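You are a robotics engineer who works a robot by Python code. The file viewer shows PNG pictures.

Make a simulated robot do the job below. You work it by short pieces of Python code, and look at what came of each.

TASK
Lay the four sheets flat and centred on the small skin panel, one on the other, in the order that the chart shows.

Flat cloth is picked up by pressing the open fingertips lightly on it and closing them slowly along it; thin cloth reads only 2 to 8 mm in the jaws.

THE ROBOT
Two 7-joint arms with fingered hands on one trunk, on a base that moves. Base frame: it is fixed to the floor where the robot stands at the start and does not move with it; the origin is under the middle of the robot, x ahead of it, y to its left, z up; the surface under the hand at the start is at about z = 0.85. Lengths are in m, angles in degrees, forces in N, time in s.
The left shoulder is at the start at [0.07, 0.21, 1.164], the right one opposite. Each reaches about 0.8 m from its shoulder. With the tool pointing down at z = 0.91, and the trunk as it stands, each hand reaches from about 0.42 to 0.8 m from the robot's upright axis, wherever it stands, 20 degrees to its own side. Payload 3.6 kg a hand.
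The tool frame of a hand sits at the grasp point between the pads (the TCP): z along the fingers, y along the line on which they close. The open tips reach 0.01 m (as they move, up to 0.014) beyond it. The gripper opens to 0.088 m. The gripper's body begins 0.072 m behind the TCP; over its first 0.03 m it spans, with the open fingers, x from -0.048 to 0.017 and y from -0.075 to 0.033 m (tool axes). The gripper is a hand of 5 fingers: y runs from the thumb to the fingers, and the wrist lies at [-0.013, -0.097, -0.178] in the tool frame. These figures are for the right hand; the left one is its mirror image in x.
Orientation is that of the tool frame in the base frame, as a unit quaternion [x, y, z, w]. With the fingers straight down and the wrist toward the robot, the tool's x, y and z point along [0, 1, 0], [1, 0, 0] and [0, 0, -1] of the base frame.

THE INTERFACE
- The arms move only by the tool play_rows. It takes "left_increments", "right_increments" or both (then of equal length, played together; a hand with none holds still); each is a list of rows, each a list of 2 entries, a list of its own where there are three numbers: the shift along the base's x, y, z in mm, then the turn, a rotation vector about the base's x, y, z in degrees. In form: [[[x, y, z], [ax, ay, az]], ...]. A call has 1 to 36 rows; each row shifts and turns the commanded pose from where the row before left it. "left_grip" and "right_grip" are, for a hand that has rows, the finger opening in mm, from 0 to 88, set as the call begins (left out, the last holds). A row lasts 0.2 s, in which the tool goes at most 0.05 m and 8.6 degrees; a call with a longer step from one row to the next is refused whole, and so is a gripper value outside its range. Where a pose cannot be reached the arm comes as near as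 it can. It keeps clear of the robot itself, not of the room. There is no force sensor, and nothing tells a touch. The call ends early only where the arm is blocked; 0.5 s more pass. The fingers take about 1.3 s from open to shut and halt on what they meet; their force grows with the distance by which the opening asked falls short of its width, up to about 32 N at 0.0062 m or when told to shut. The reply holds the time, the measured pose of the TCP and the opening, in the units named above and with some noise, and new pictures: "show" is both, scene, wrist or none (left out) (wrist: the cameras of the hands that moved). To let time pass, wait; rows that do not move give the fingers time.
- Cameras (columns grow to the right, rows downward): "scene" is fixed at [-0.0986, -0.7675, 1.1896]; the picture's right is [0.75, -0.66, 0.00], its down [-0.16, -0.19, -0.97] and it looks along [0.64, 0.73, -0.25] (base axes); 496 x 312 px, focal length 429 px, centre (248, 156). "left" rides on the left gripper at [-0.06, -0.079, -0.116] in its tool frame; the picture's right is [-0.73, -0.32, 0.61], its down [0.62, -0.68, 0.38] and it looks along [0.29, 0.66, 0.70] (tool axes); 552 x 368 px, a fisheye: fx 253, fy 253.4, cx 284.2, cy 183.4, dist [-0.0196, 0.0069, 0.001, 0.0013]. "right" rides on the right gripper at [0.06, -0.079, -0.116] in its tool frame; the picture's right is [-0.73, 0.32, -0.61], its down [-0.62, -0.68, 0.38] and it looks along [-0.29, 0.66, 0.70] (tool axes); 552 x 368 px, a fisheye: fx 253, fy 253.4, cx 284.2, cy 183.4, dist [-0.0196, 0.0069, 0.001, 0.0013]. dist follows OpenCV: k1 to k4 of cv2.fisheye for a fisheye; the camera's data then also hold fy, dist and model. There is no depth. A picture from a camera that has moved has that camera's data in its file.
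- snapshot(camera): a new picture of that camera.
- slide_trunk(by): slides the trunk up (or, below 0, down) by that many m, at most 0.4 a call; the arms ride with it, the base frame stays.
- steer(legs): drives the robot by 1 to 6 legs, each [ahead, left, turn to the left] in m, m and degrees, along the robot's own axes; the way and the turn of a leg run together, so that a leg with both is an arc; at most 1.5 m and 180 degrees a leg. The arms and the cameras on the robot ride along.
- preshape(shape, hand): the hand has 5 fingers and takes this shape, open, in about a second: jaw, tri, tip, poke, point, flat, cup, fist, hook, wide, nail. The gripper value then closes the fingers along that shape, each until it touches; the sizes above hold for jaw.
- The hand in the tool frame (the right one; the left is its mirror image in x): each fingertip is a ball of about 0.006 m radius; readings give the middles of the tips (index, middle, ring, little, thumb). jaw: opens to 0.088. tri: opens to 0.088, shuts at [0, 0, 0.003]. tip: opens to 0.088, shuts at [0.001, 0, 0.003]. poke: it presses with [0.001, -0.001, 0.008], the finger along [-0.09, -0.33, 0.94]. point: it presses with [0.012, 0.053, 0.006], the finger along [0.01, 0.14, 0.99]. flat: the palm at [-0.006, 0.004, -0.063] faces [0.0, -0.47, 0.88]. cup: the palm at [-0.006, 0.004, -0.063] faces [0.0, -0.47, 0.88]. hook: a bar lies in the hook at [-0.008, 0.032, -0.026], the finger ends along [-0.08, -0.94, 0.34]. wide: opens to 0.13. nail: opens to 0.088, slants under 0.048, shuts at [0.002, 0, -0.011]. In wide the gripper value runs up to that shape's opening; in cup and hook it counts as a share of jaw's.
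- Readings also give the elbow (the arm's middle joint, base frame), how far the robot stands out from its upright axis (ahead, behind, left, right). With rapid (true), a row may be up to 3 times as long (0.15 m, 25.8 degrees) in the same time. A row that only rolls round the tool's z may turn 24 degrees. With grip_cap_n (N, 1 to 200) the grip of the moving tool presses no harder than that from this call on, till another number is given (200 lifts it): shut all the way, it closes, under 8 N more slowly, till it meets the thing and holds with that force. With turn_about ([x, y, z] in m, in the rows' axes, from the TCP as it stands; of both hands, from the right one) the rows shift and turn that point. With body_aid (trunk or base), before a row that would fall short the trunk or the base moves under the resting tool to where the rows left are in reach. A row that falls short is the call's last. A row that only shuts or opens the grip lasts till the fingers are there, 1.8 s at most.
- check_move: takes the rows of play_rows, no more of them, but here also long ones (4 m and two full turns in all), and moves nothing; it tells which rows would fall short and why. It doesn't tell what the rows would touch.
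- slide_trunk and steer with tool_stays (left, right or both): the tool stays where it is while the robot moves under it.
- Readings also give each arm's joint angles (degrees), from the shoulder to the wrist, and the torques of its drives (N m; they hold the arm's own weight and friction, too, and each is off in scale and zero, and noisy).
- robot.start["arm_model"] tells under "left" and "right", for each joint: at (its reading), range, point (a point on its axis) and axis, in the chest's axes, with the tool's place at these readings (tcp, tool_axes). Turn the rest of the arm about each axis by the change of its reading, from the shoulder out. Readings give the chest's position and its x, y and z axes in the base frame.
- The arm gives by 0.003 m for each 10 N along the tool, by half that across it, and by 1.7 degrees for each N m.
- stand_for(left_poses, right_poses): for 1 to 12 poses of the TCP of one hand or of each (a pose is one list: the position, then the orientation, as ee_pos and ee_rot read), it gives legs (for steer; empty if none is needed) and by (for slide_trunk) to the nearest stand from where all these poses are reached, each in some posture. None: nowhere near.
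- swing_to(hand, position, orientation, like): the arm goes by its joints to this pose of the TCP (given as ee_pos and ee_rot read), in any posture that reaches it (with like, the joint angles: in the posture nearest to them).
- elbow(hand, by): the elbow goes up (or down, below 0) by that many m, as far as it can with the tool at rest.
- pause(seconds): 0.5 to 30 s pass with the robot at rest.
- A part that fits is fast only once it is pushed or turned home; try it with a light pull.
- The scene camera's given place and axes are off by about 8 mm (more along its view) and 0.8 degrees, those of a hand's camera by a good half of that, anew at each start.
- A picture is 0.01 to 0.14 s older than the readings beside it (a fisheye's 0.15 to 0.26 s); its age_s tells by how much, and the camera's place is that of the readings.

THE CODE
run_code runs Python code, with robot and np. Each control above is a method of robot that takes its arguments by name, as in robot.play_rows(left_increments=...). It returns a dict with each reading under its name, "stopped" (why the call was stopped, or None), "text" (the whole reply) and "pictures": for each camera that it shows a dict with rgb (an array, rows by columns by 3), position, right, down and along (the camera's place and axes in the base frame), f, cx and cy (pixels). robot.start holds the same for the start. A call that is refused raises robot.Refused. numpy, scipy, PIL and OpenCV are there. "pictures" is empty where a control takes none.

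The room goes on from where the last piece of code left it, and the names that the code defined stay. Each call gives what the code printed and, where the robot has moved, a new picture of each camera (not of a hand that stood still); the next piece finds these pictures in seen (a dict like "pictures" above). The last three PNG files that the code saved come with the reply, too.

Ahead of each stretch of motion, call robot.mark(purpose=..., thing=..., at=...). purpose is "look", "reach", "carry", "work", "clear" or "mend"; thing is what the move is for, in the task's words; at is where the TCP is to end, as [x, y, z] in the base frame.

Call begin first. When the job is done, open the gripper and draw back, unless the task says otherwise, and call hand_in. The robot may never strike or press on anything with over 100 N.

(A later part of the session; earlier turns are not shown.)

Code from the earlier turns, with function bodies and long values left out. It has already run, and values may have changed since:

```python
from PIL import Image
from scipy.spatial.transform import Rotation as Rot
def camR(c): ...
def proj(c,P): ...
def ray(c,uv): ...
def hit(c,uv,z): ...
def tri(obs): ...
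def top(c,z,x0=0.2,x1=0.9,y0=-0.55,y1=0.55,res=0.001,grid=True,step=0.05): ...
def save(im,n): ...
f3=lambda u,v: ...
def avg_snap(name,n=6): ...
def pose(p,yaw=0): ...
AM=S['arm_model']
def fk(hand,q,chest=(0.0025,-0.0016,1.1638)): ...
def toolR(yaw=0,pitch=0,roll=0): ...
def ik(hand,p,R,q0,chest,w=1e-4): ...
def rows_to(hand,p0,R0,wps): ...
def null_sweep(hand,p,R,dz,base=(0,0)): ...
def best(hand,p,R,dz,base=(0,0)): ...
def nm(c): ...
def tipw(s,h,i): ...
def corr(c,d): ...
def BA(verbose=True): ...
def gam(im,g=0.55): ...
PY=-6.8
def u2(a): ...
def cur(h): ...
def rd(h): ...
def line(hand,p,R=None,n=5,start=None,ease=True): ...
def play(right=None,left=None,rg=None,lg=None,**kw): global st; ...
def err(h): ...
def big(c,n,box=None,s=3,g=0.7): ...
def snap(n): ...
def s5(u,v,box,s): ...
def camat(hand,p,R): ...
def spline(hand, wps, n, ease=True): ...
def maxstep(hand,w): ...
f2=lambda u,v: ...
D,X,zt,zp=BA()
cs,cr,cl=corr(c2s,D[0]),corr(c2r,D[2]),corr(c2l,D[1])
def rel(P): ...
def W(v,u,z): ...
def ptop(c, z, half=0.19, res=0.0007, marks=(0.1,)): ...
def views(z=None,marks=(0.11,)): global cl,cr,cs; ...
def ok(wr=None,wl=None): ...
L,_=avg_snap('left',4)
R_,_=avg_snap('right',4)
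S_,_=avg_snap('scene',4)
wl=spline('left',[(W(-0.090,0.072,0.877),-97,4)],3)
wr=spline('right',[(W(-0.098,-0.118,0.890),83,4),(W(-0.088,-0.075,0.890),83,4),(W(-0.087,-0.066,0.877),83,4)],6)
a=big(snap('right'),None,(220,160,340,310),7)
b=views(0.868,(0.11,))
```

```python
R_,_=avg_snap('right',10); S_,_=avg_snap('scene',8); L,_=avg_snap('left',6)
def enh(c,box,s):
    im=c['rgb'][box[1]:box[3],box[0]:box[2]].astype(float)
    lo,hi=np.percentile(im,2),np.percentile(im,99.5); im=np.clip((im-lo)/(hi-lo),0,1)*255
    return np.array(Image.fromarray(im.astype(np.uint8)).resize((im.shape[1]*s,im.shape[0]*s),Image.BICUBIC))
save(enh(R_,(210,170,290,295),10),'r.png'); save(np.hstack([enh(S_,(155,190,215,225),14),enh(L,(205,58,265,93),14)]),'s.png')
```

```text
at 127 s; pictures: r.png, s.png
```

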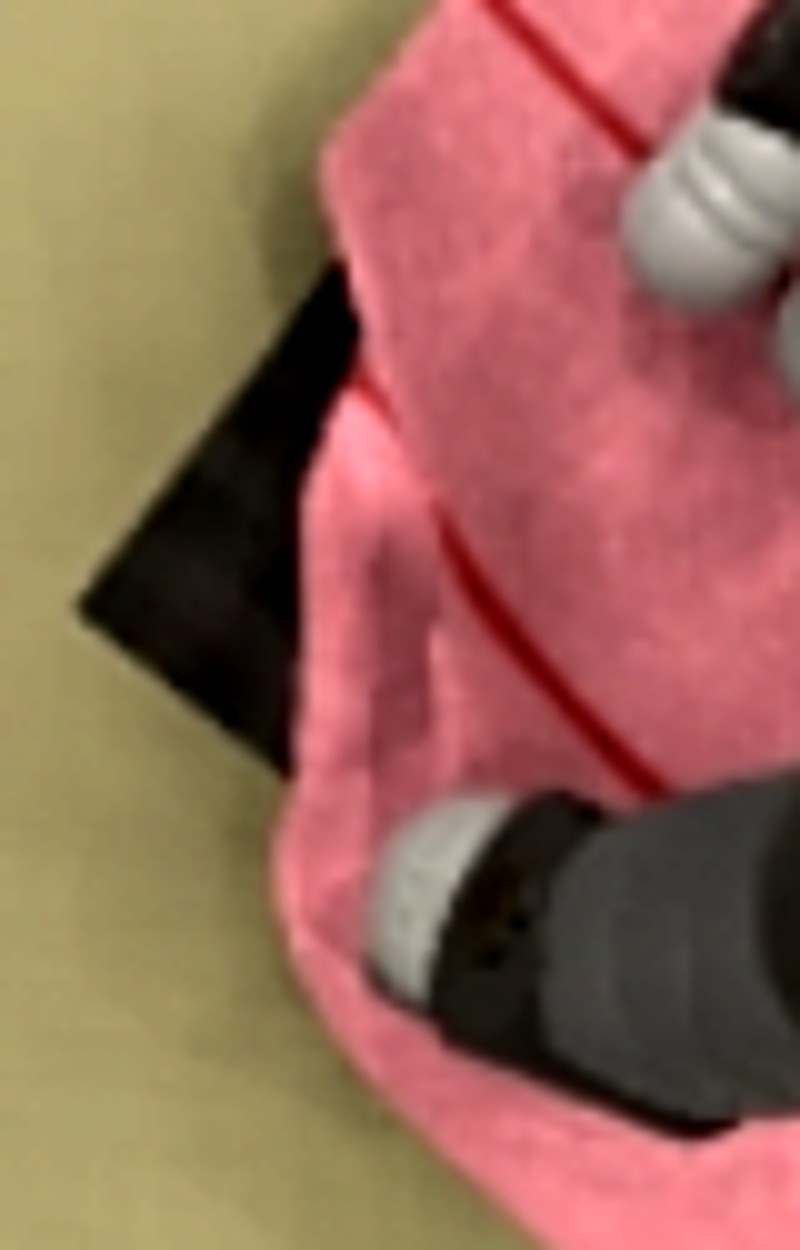

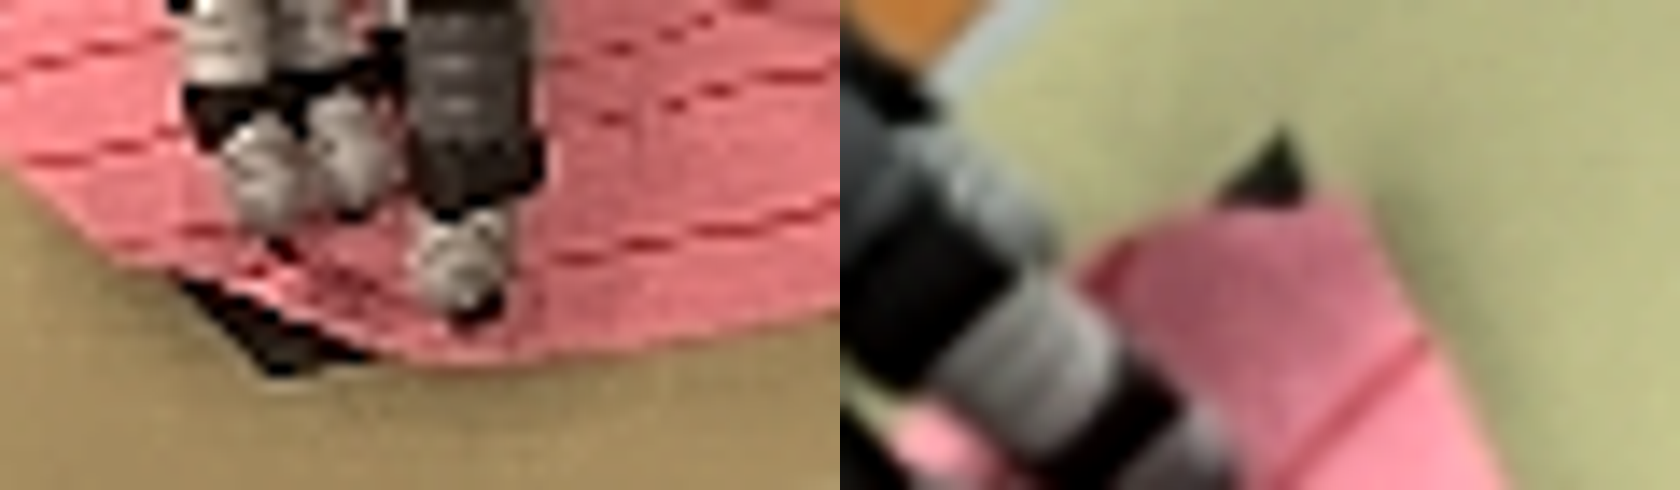

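```python
robot.mark(purpose='work',thing='pink peel ply',at=W(-0.120,-0.124,0.878))
wl=spline('left',[(W(-0.083,0.132,0.893),-97,4),(W(-0.035,0.055,0.893),-97,4),(W(-0.03,0.045,0.8765),-97,4)],8)
wr=spline('right',[(W(-0.085,-0.070,0.889),83,4),(W(-0.074,-0.096,0.889),83,4),(W(-0.074,-0.099,0.8795),83,4)],8)
if ok(wr,wl):
    play(right=wr,left=wl); err('right'); err('left')
    a=enh(snap('right'),(220,150,320,270),7)
    play(right=spline('right',[(W(-0.122,-0.126,0.8782),83,4)],8)); err('right')
    b=views(0.868,(0.11,)); save(np.hstack(b),'z.png'); big(cs,'s.png',(130,160,280,230),10); save(np.hstack([a,enh(cr,(240,130,340,250),7)]),'l.png')
```

```text
every row is in reach
right t 129.1 cmd [ 0.3384 -0.117   0.8795] err mm [-0.2 -0.1 -0.6] rot [-0. -0. -0.] w 0.0389 tau [9.21, 1.83, 3.43, 2.16, -0.01, 0.52, 0.08]
   tips [[4.6, 25.3, 2.6], [-10.4, 25.3, 2.9], [-22.8, 25.4, -0.8], [-36.1, 27.3, -10.4], [0.2, -25.8, 1.9]] lowest z [np.float64(0.8685), np.float64(0.8682), np.float64(0.8719), np.float64(0.8814), np.float64(0.8728)]
left t 129.1 cmd [0.3991 0.0208 0.8765] err mm [-0.2 -0.1  2.5] rot [0.  0.  0.1] w 0.0454 tau [13.63, -0.22, 2.61, 2.83, 0.12, 0.11, -0.04]
   tips [[-5.4, 28.9, 2.6], [8.7, 28.5, 2.7], [24.0, 28.7, 0.0], [35.0, 30.5, -10.2], [0.3, -29.2, 3.0]] lowest z [np.float64(0.8684), np.float64(0.8683), np.float64(0.871), np.float64(0.881), np.float64(0.8721)]
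right t 131.1 cmd [ 0.2875 -0.1381  0.8782] err mm [-1.2 -2.3  0.1] rot [-0.1 -0.1 -0.1] w 0.0388 tau [7.41, 2.85, 2.97, 3.2, 0.11, 0.44, 0.07]
   tips [[4.6, 25.3, 2.6], [-10.4, 25.3, 2.9], [-22.8, 25.4, -0.8], [-36.1, 27.3, -10.4], [0.2, -25.8, 1.9]] lowest z [np.float64(0.8679), np.float64(0.8676), np.float64(0.8713), np.float64(0.8808), np.float64(0.8723)]
at 131 s; pictures: scene, right, left, z.png, s.png, l.png
```

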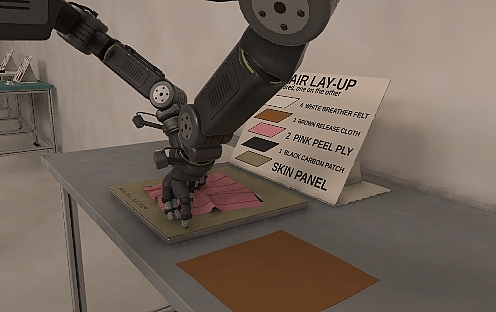

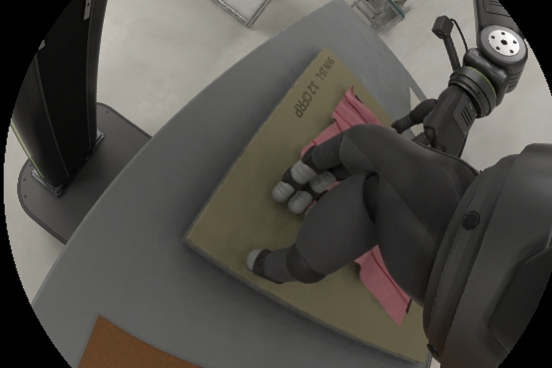

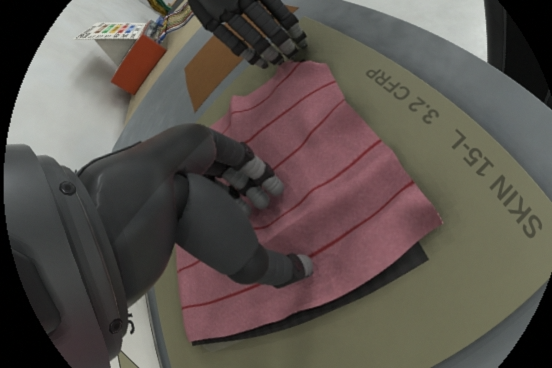

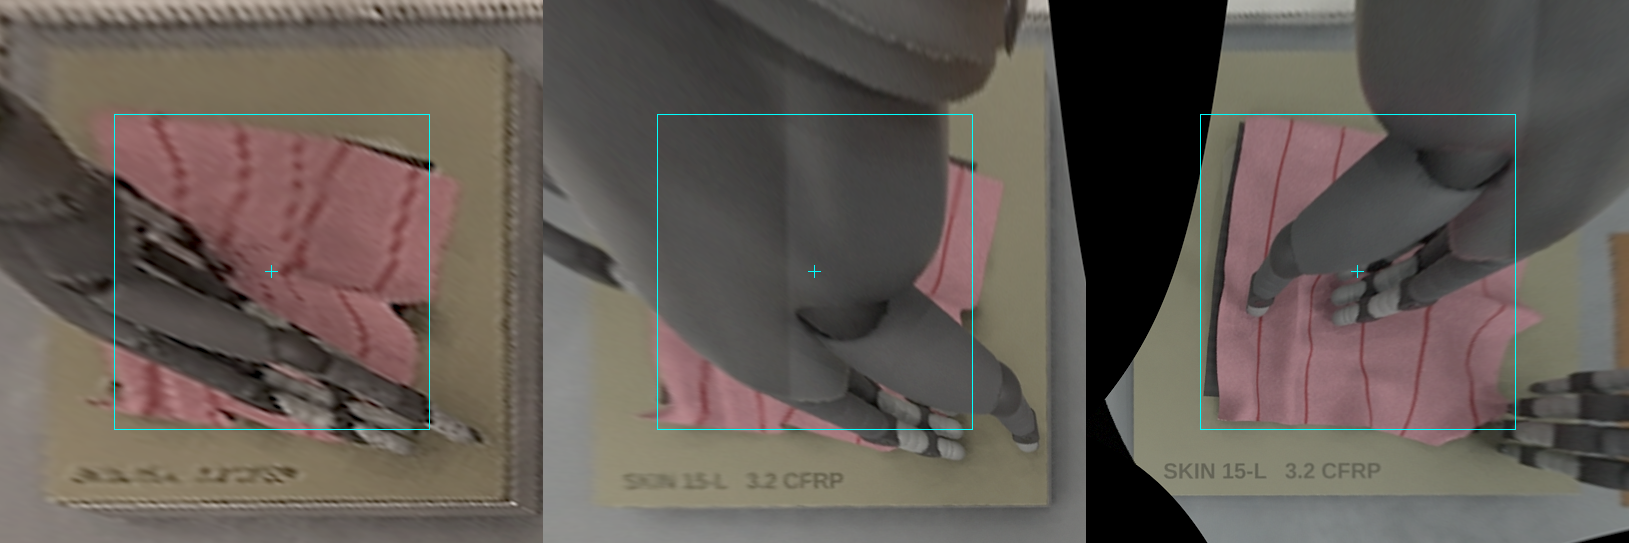

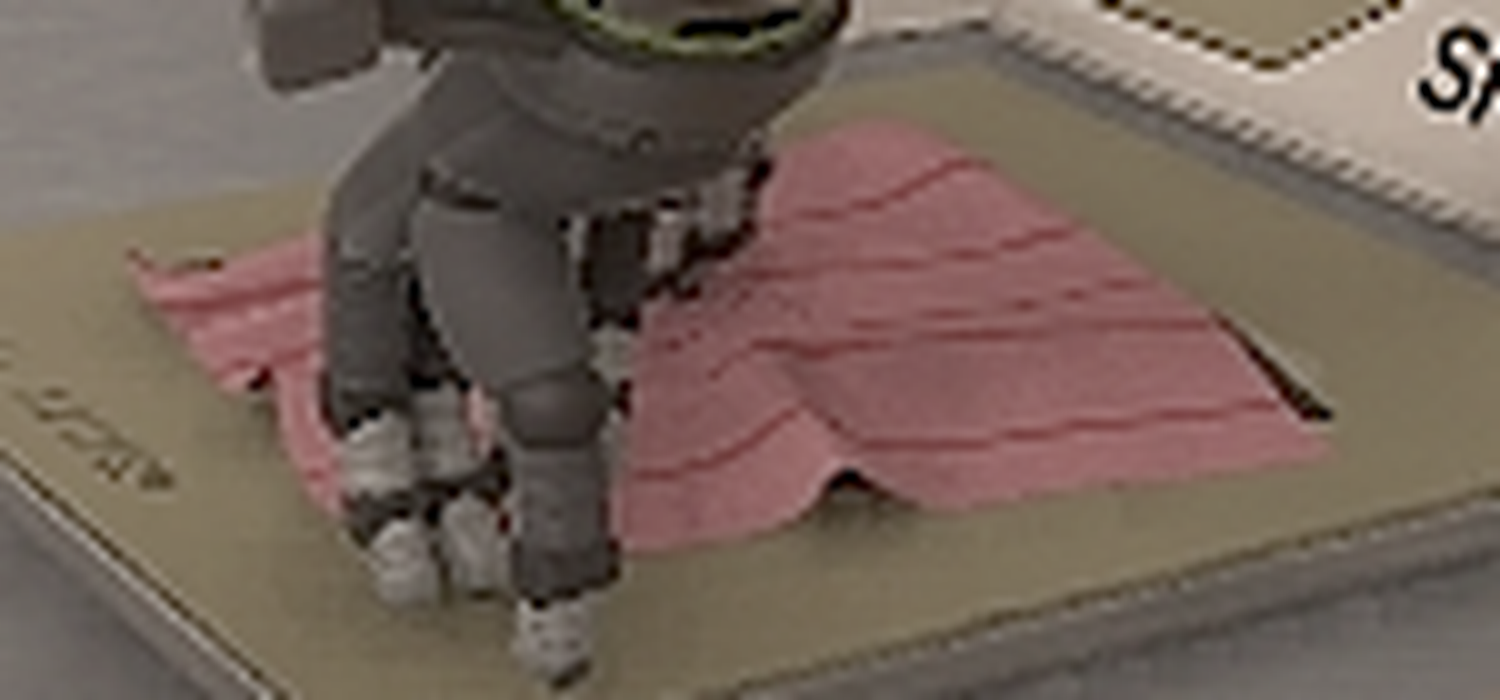

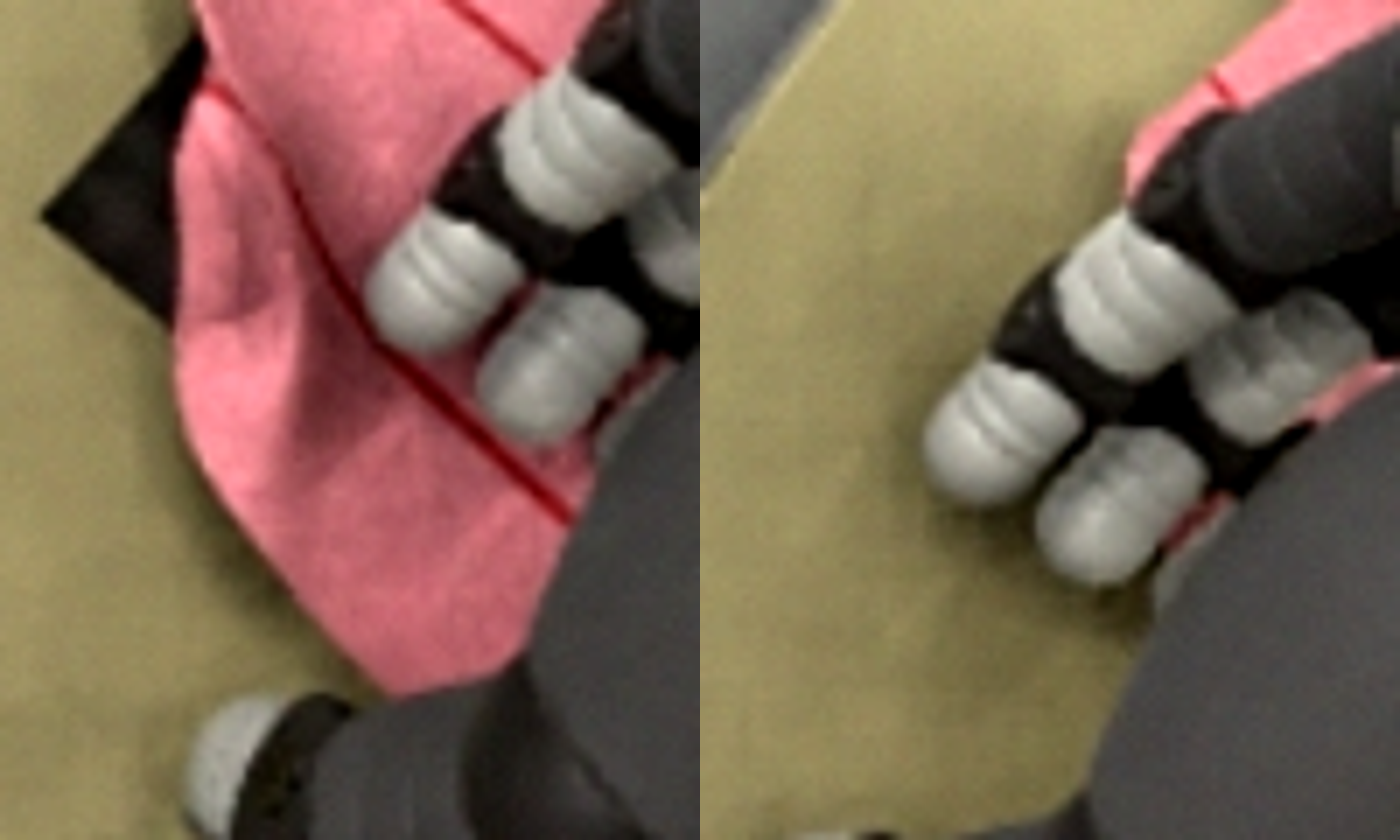

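```python
robot.mark(purpose='clear',thing='pink peel ply',at=W(-0.07,-0.17,0.99))
wl=spline('left',[(W(-0.03,0.047,0.91),-96,2),(W(-0.03,0.16,0.995),-68,0)],9)
wr=spline('right',[(W(-0.122,-0.128,0.91),82,2),(W(-0.06,-0.18,0.995),55,0)],9)
if ok(wr,wl):
    play(right=wr,left=wl); err('right'); err('left')
    b=views(0.868,(0.11,)); save(np.hstack(b),'z.png'); big(cs,'s.png',(130,160,280,230),10); save(np.hstack([big(cl,None,(250,30,480,260),4),big(cr,None,(80,30,310,260),4)]),'l.png')
```

```text
every row is in reach
right t 133.5 cmd [ 0.3427 -0.1991  0.995 ] err mm [-0.2 -1.5  0.1] rot [ 0.3  0.  -0.2] w 0.0389 tau [5.63, 2.59, 4.27, 2.29, -0.12, 0.51, 0.15]
   tips [[4.6, 25.3, 2.6], [-10.4, 25.3, 2.9], [-22.8, 25.4, -0.8], [-36.1, 27.3, -10.4], [0.2, -25.8, 1.9]] lowest z [np.float64(0.9866), np.float64(0.9862), np.float64(0.9899), np.float64(0.9995), np.float64(0.9871)]
left t 133.5 cmd [0.4128 0.135  0.995 ] err mm [1.9 1.  1.1] rot [-0.2 -0.   0.1] w 0.0456 tau [11.93, 2.79, 3.38, 3.42, 0.06, 0.17, 0.06]
   tips [[-4.7, 27.7, 2.4], [8.7, 28.5, 2.7], [24.0, 28.7, 0.0], [35.0, 30.5, -10.2], [0.3, -29.2, 3.0]] lowest z [np.float64(0.9878), np.float64(0.9875), np.float64(0.9902), np.float64(1.0004), np.float64(0.987)]
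at 133 s; pictures: scene, right, left, z.png, s.png, l.png
```

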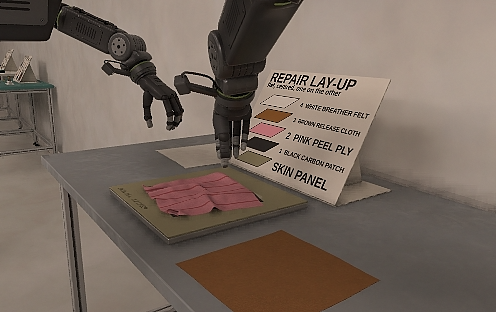

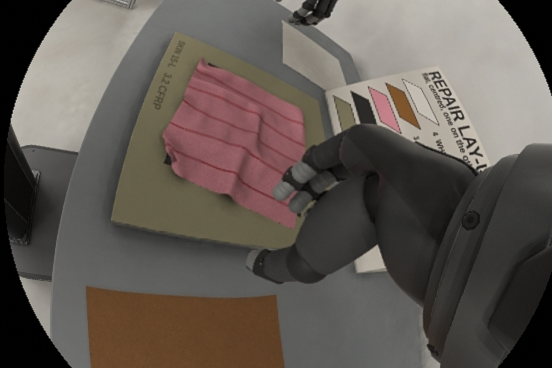

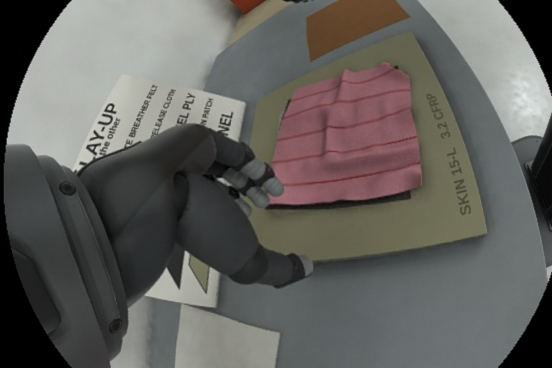

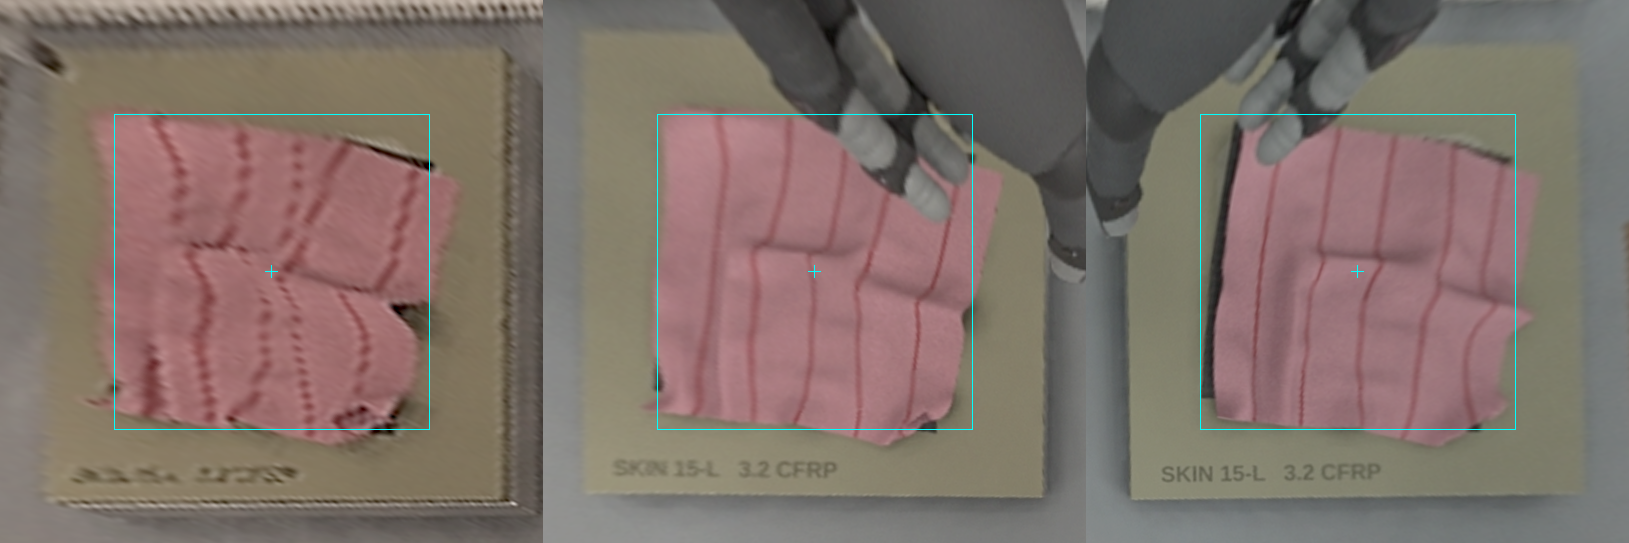

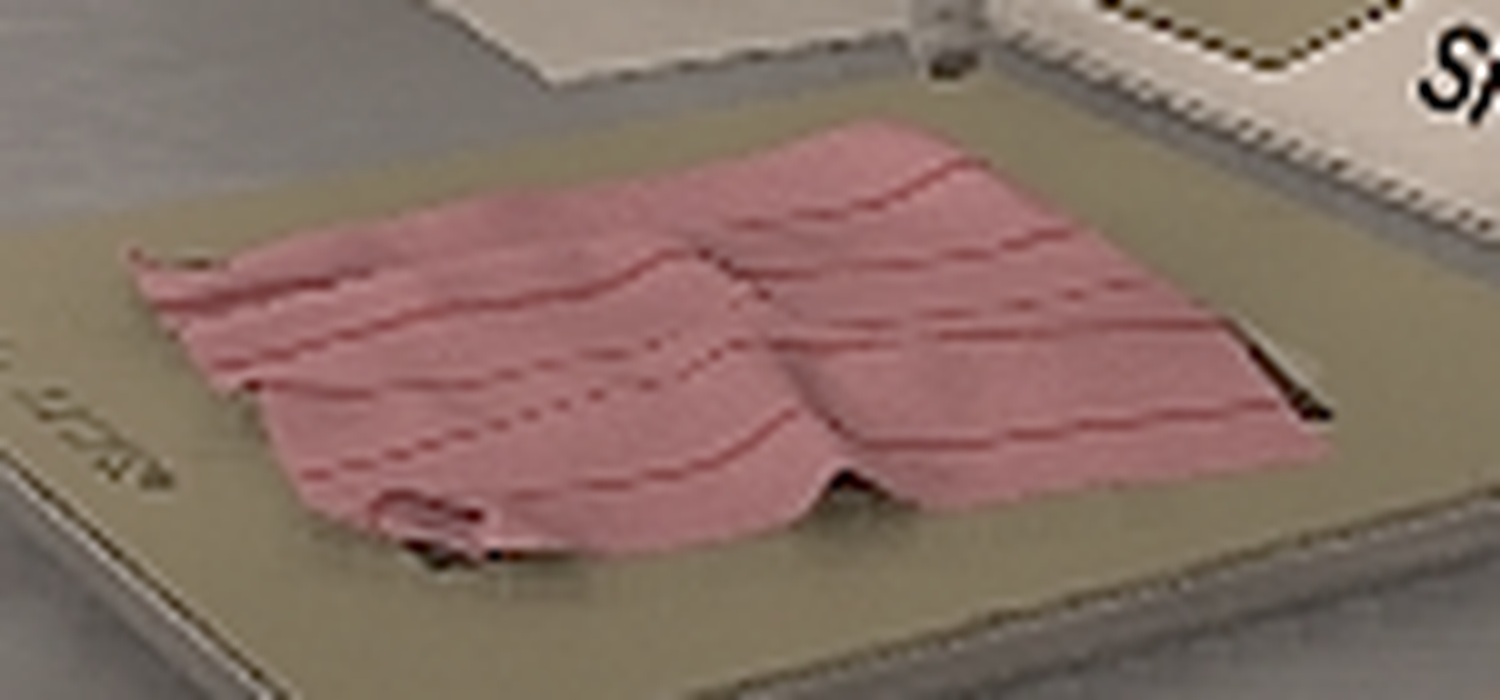

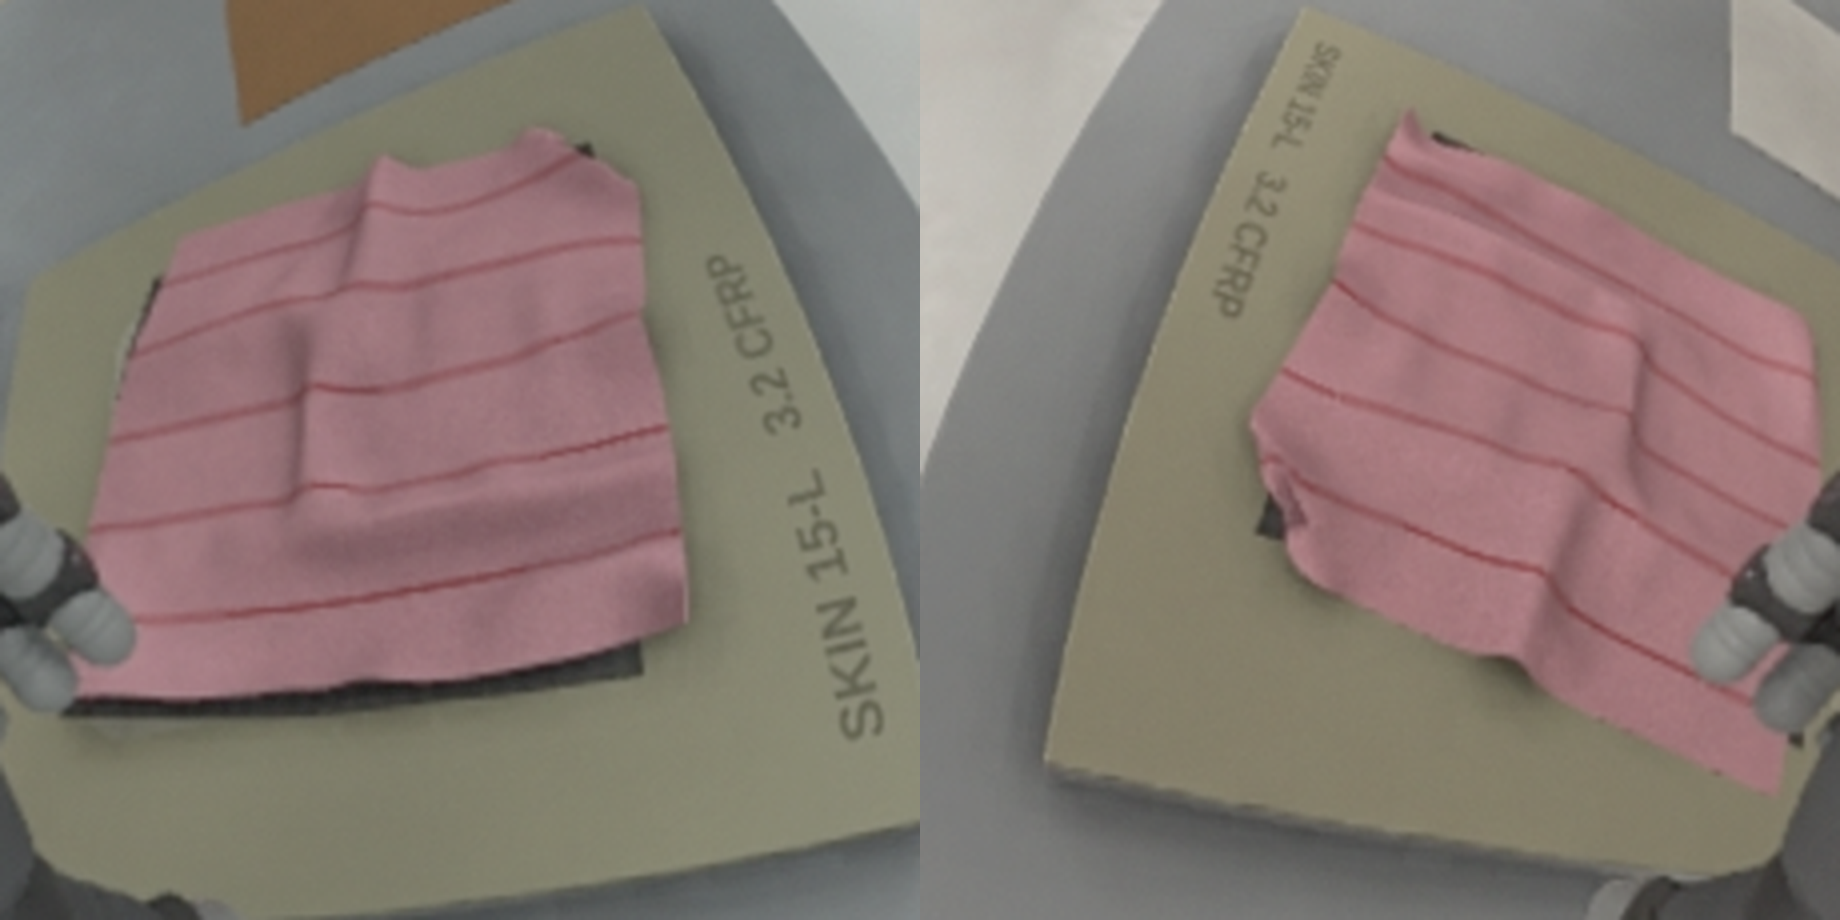

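```python
robot.mark(purpose='mend',thing='pink peel ply',at=W(0.062,-0.097,0.878))
wl=spline('left',[(W(-0.064,-0.015,0.915),-94,4),(W(-0.066,-0.024,0.8748),-95,4)],10)
wr=spline('right',[(W(0.04,-0.108,0.915),78,4),(W(0.044,-0.102,0.878),80,4)],10)
if ok(wr,wl):
    play(right=wr,left=wl); err('right'); err('left')
    play(right=spline('right',[(W(0.061,-0.098,0.878),82,4)],5)); err('right')
    b=views(0.868,(0.11,)); save(np.hstack(b),'z.png'); big(cs,'s.png',(130,160,280,230),10); save(np.hstack([big(cl,None,(130,30,400,368),3),big(cr,None,(130,30,400,368),3)]),'l.png')
```

```text
every row is in reach
right t 136.0 cmd [ 0.4552 -0.134   0.878 ] err mm [0.1 0.8 0.6] rot [ 0.1 -0.1 -0.1] w 0.0388 tau [11.62, 1.66, 3.39, 1.19, -0.01, 0.23, 0.08]
   tips [[4.6, 25.3, 2.6], [-10.4, 25.3, 2.9], [-22.8, 25.4, -0.8], [-36.1, 27.3, -10.4], [0.2, -25.8, 1.9]] lowest z [np.float64(0.8683), np.float64(0.868), np.float64(0.8717), np.float64(0.8812), np.float64(0.8725)]
left t 136.0 cmd [ 0.3552 -0.0435  0.8748] err mm [-1.1  0.5  3.5] rot [-0.2  0.2 -0. ] w 0.045 tau [11.81, -0.77, 1.86, 3.1, 0.29, -0.04, -0.04]
   tips [[-4.7, 27.7, 2.4], [9.1, 27.0, 2.8], [24.0, 28.7, 0.0], [35.0, 30.5, -10.2], [0.3, -29.2, 3.0]] lowest z [np.float64(0.8681), np.float64(0.8677), np.float64(0.8703), np.float64(0.8804), np.float64(0.8712)]
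right t 137.8 cmd [ 0.4726 -0.132   0.878 ] err mm [-1.3  0.1  0.7] rot [ 0.2  0.  -0. ] w 0.0387 tau [11.89, 1.83, 4.72, 0.19, 0.01, 0.33, 0.04]
   tips [[4.6, 25.3, 2.6], [-10.4, 25.3, 2.9], [-22.8, 25.4, -0.8], [-36.1, 27.3, -10.4], [0.2, -25.8, 1.9]] lowest z [np.float64(0.8684), np.float64(0.8681), np.float64(0.8718), np.float64(0.8812), np.float64(0.8725)]
at 138 s; pictures: scene, right, left, z.png, s.png, l.png
```

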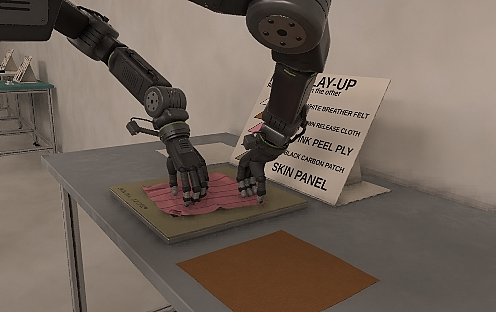

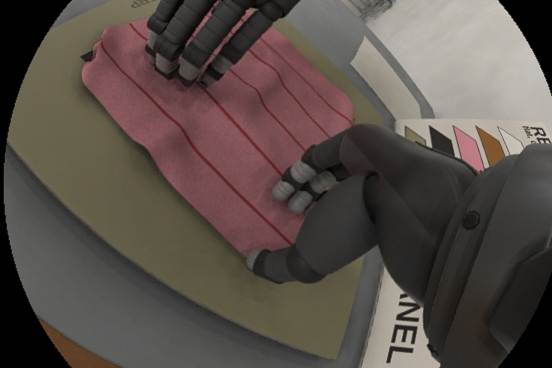

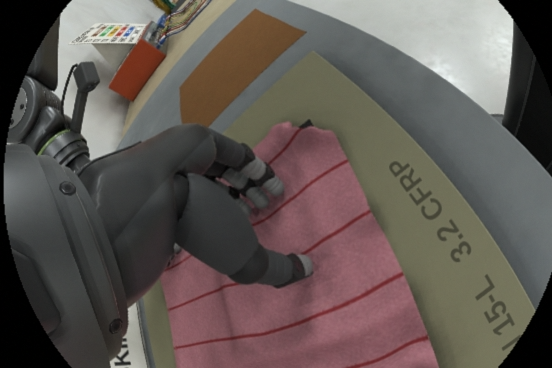

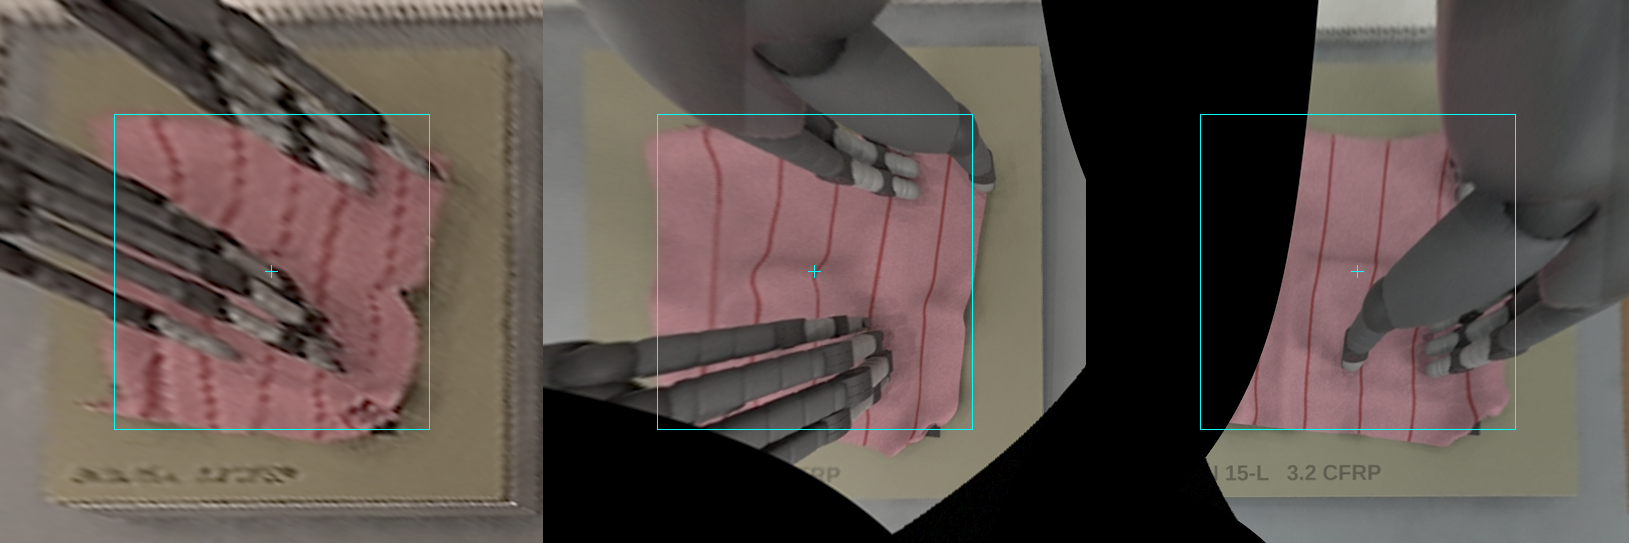

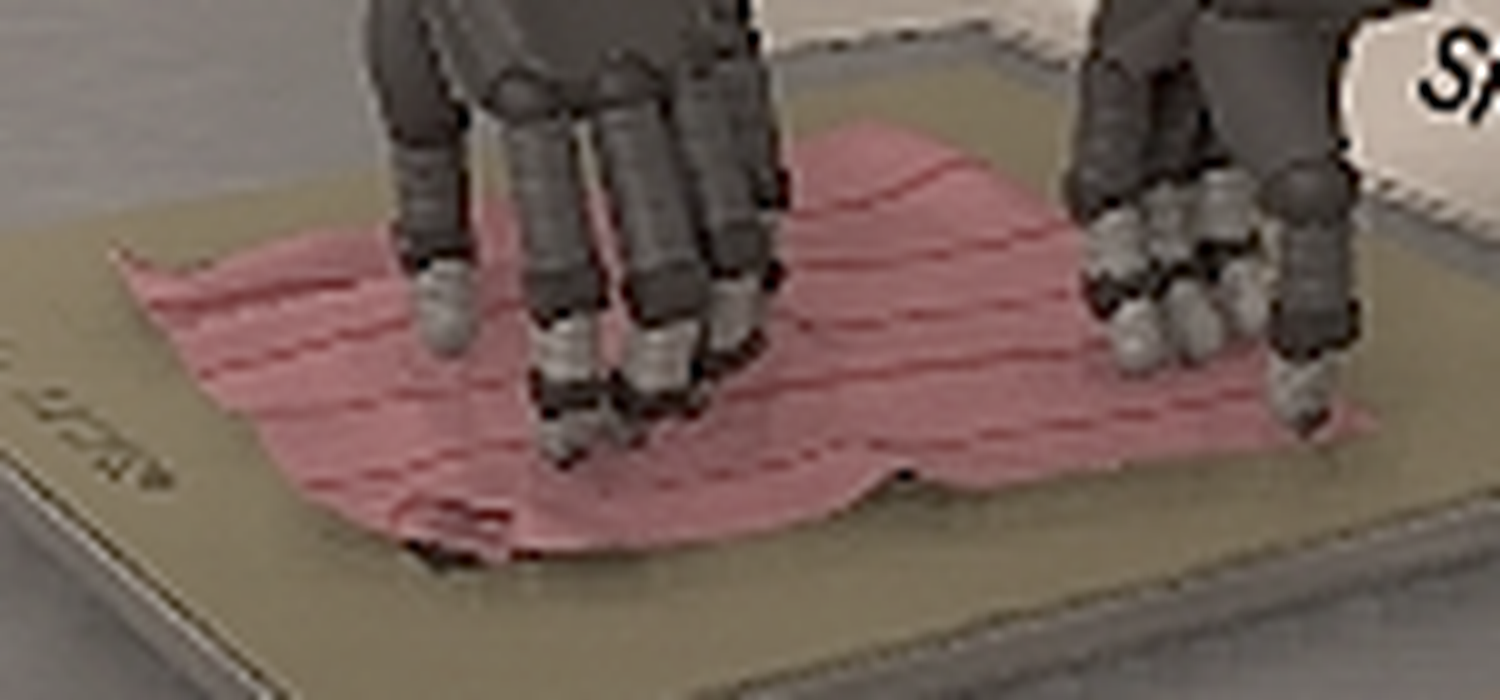

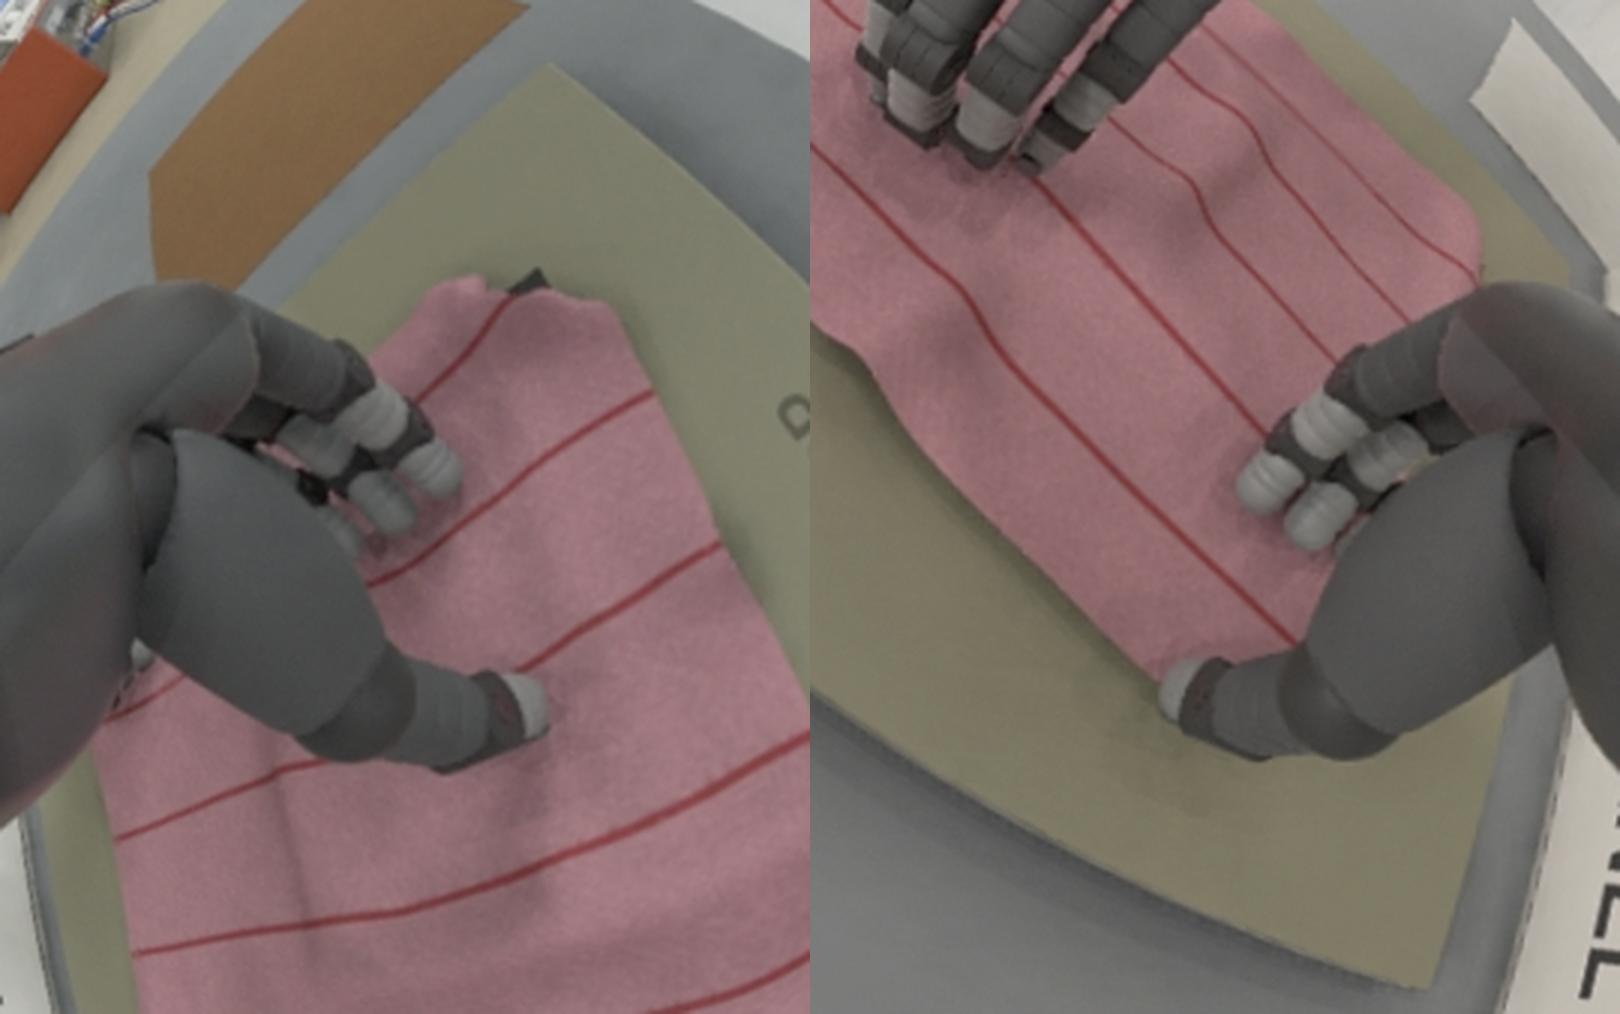

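```python
import time
def margin(hand,p,R,dz,bx,by,hd):
    Rb=Rot.from_euler('z',-hd,degrees=True).as_matrix()
    p=Rb@(np.array(p)-[bx,by,0]); R=Rb@R
    chest=np.array([0.0025,-0.0016,1.1638+dz])
    m=AM[hand]; P=np.array(m['point']); rg=np.array(m['range']); at=np.array(m['at'])
    ax=np.array(m['axis']); ax/=np.linalg.norm(ax,axis=1)[:,None]
    T0=np.array(m['tool_axes']).T
    Wp=p+R@(T0.T@(P[5]-np.array(m['tcp'])))-chest; Sh=P[1]; d=np.linalg.norm(Wp-Sh)
    if hand not in TAB:
        qs=np.linspace(2,170,400); wp=Rot.from_rotvec(ax[3]*np.radians(qs-at[3])[:,None]).apply(P[5]-P[3])+P[3]
        ds=np.linalg.norm(wp-Sh,axis=1); i0=ds.argmax(); TAB[hand]=(ds[i0:],qs[i0:])
    ds,qs=TAB[hand]
    if d>ds.max(): return -99,None
    q4=np.interp(-d,-ds,qs); R4=Rot.from_rotvec(ax[3]*np.radians(q4-at[3]))
    u=(R4.apply(P[5]-P[3])+P[3]-Sh); u/=np.linalg.norm(u); v=(Wp-Sh)/d
    cx=np.cross(u,v); Ra=Rot.from_rotvec(cx/np.linalg.norm(cx)*np.arctan2(np.linalg.norm(cx),u@v))
    Rs=Rot.from_rotvec(v*np.radians(np.arange(0,360,6))[:,None])*Ra
    def dec(Rm,a,b,c):
        A=np.cross(b,np.cross(b,c)); k0=a@(c+A); kc=-a@A; ks=a@np.cross(b,c); out=[]
        tg=Rm.apply(c); rhs=np.clip((tg@a-k0)/np.hypot(kc,ks),-1,1)
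        for s in (1,-1):
            t2=np.arctan2(ks,kc)+s*np.arccos(rhs); R2=Rot.from_rotvec(b*t2[:,None]); c2=R2.apply(c)
            e1=c2-np.outer(c2@a,a); e2=tg-np.outer(tg@a,a); t1=np.arctan2(np.cross(e1,e2)@a,(e1*e2).sum(1))
            t3=((Rot.from_rotvec(a*t1[:,None])*R2).inv()*Rm).as_rotvec()@c
            out.append(np.degrees(np.c_[t1,t2,t3]))
        return out
    Rw=(Rs*R4).inv()*Rot.from_matrix(R@T0.T)
    Q=np.vstack([np.c_[a+at[:3],np.full(60,q4),b+at[4:]] for a in dec(Rs,*ax[:3]) for b in dec(Rw,*ax[4:])])
    Q=(Q-rg.mean(1)+180)%360-180+rg.mean(1)
    mg=np.minimum(Q-rg[:,0],rg[:,1]-Q); mg[:,3]=np.minimum(mg[:,3],Q[:,3]-20); mg=mg.min(1)
    mg[(Q[:,1]>88)|(Q[:,0]<10)|(Q[:,2]>-30)|(Q[:,5]>0)]=-98
    i=mg.argmax(); return mg[i],Q[i]
TAB={}
def pair(c,yaw,sp,z,toe=12):
    c=np.array(c[:2]); n=u2(yaw+90)
    return [('left',[*(c+n*sp/2),z],toolR(yaw-toe)),('right',[*(c-n*sp/2),z],toolR(yaw+toe))]
bF=(X['brownFL']+X['brownFR'])[:2]/2; bYaw=-4.5; bPin=bF-0.043*u2(bYaw)
wN=(X['whiteNL']+X['whiteNR'])[:2]/2; wYaw=-9.5; wPin=wN+0.043*u2(wYaw)
KB=pair(bPin,bYaw,0.175,0.86)+pair(bPin-0.12*u2(bYaw),bYaw,0.175,1.06)+pair(W(-0.11,0,0),PY,0.175,1.06)+pair(W(0.075,0,0),PY,0.175,0.88)
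KW=pair(wPin,wYaw,0.19,0.86)+pair(wPin+0.02*u2(wYaw),wYaw,0.19,1.09)+pair(W(0.13,0,0),PY,0.19,1.08)+pair(W(-0.085,0,0),PY,0.19,0.88)
t0=time.time()
for name,K,bxs,bys,hds in [('brown',KB,[-0.28,-0.22,-0.16,-0.1],[-0.26,-0.2,-0.14,-0.08],[-7]),('white',KW,[-0.12,-0.06,0,0.05],[0.06,0.12,0.18,0.24],[-7,0,10])]:
    out=[]
    for bx in bxs:
        for by in bys:
            for hd in hds:
                for dz in [0.0,0.09,0.18]:
                    ms=[margin(h,p,R,dz,bx,by,hd)[0] for h,p,R in K]; out.append((min(ms),bx,by,hd,dz,np.round(ms).astype(int).tolist()))
    out.sort(key=lambda x:-x[0]); print(name,time.time()-t0)
    for o in out[:7]: print('  ',o)
```

```text
brown 2.4020912647247314
   (np.float64(15.254427612322957), -0.16, -0.08, -7, 0.0, [20, 42, 21, 15, 15, 25, 40, 29])
   (np.float64(14.78913064025707), -0.16, -0.14, -7, 0.0, [27, 38, 27, 15, 16, 24, 42, 19])
   (np.float64(13.37773371226865), -0.16, -0.08, -7, 0.09, [18, 50, 18, 18, 13, 22, 45, 25])
   (np.float64(12.926145209841138), -0.16, -0.14, -7, 0.09, [27, 47, 23, 13, 15, 22, 47, 13])
   (np.float64(5.57082025760316), -0.16, -0.2, -7, 0.0, [27, 34, 22, 12, 12, 17, 43, 6])
   (np.float64(5.527813087083729), -0.1, -0.14, -7, 0.18, [26, 50, 17, 6, 6, 16, 53, 17])
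   (np.float64(3.112832619884074), -0.1, -0.14, -7, 0.0, [22, 32, 23, 3, 4, 24, 38, 24])
white 7.938216686248779
   (np.float64(15.91410120853601), -0.06, 0.18, 0, 0.09, [33, 21, 35, 24, 19, 30, 18, 16])
   (np.float64(15.672934651000958), -0.06, 0.24, -7, 0.09, [46, 20, 34, 23, 18, 35, 16, 25])
   (np.float64(15.477110173034873), -0.06, 0.24, -7, 0.0, [43, 25, 27, 21, 16, 28, 18, 15])
   (np.float64(13.122634889172673), 0, 0.18, 0, 0.18, [38, 22, 40, 26, 23, 34, 13, 23])
   (np.float64(12.087413254195738), 0, 0.24, -7, 0.18, [49, 22, 36, 27, 20, 38, 12, 31])
   (np.float64(11.721049584829672), 0, 0.12, 10, 0.18, [12, 26, 41, 22, 20, 27, 16, 17])
   (np.float64(11.169568483231131), 0, 0.24, 0, 0.18, [40, 33, 38, 27, 12, 37, 11, 28])
at 138 s; pictures: none, as the robot has not moved
```

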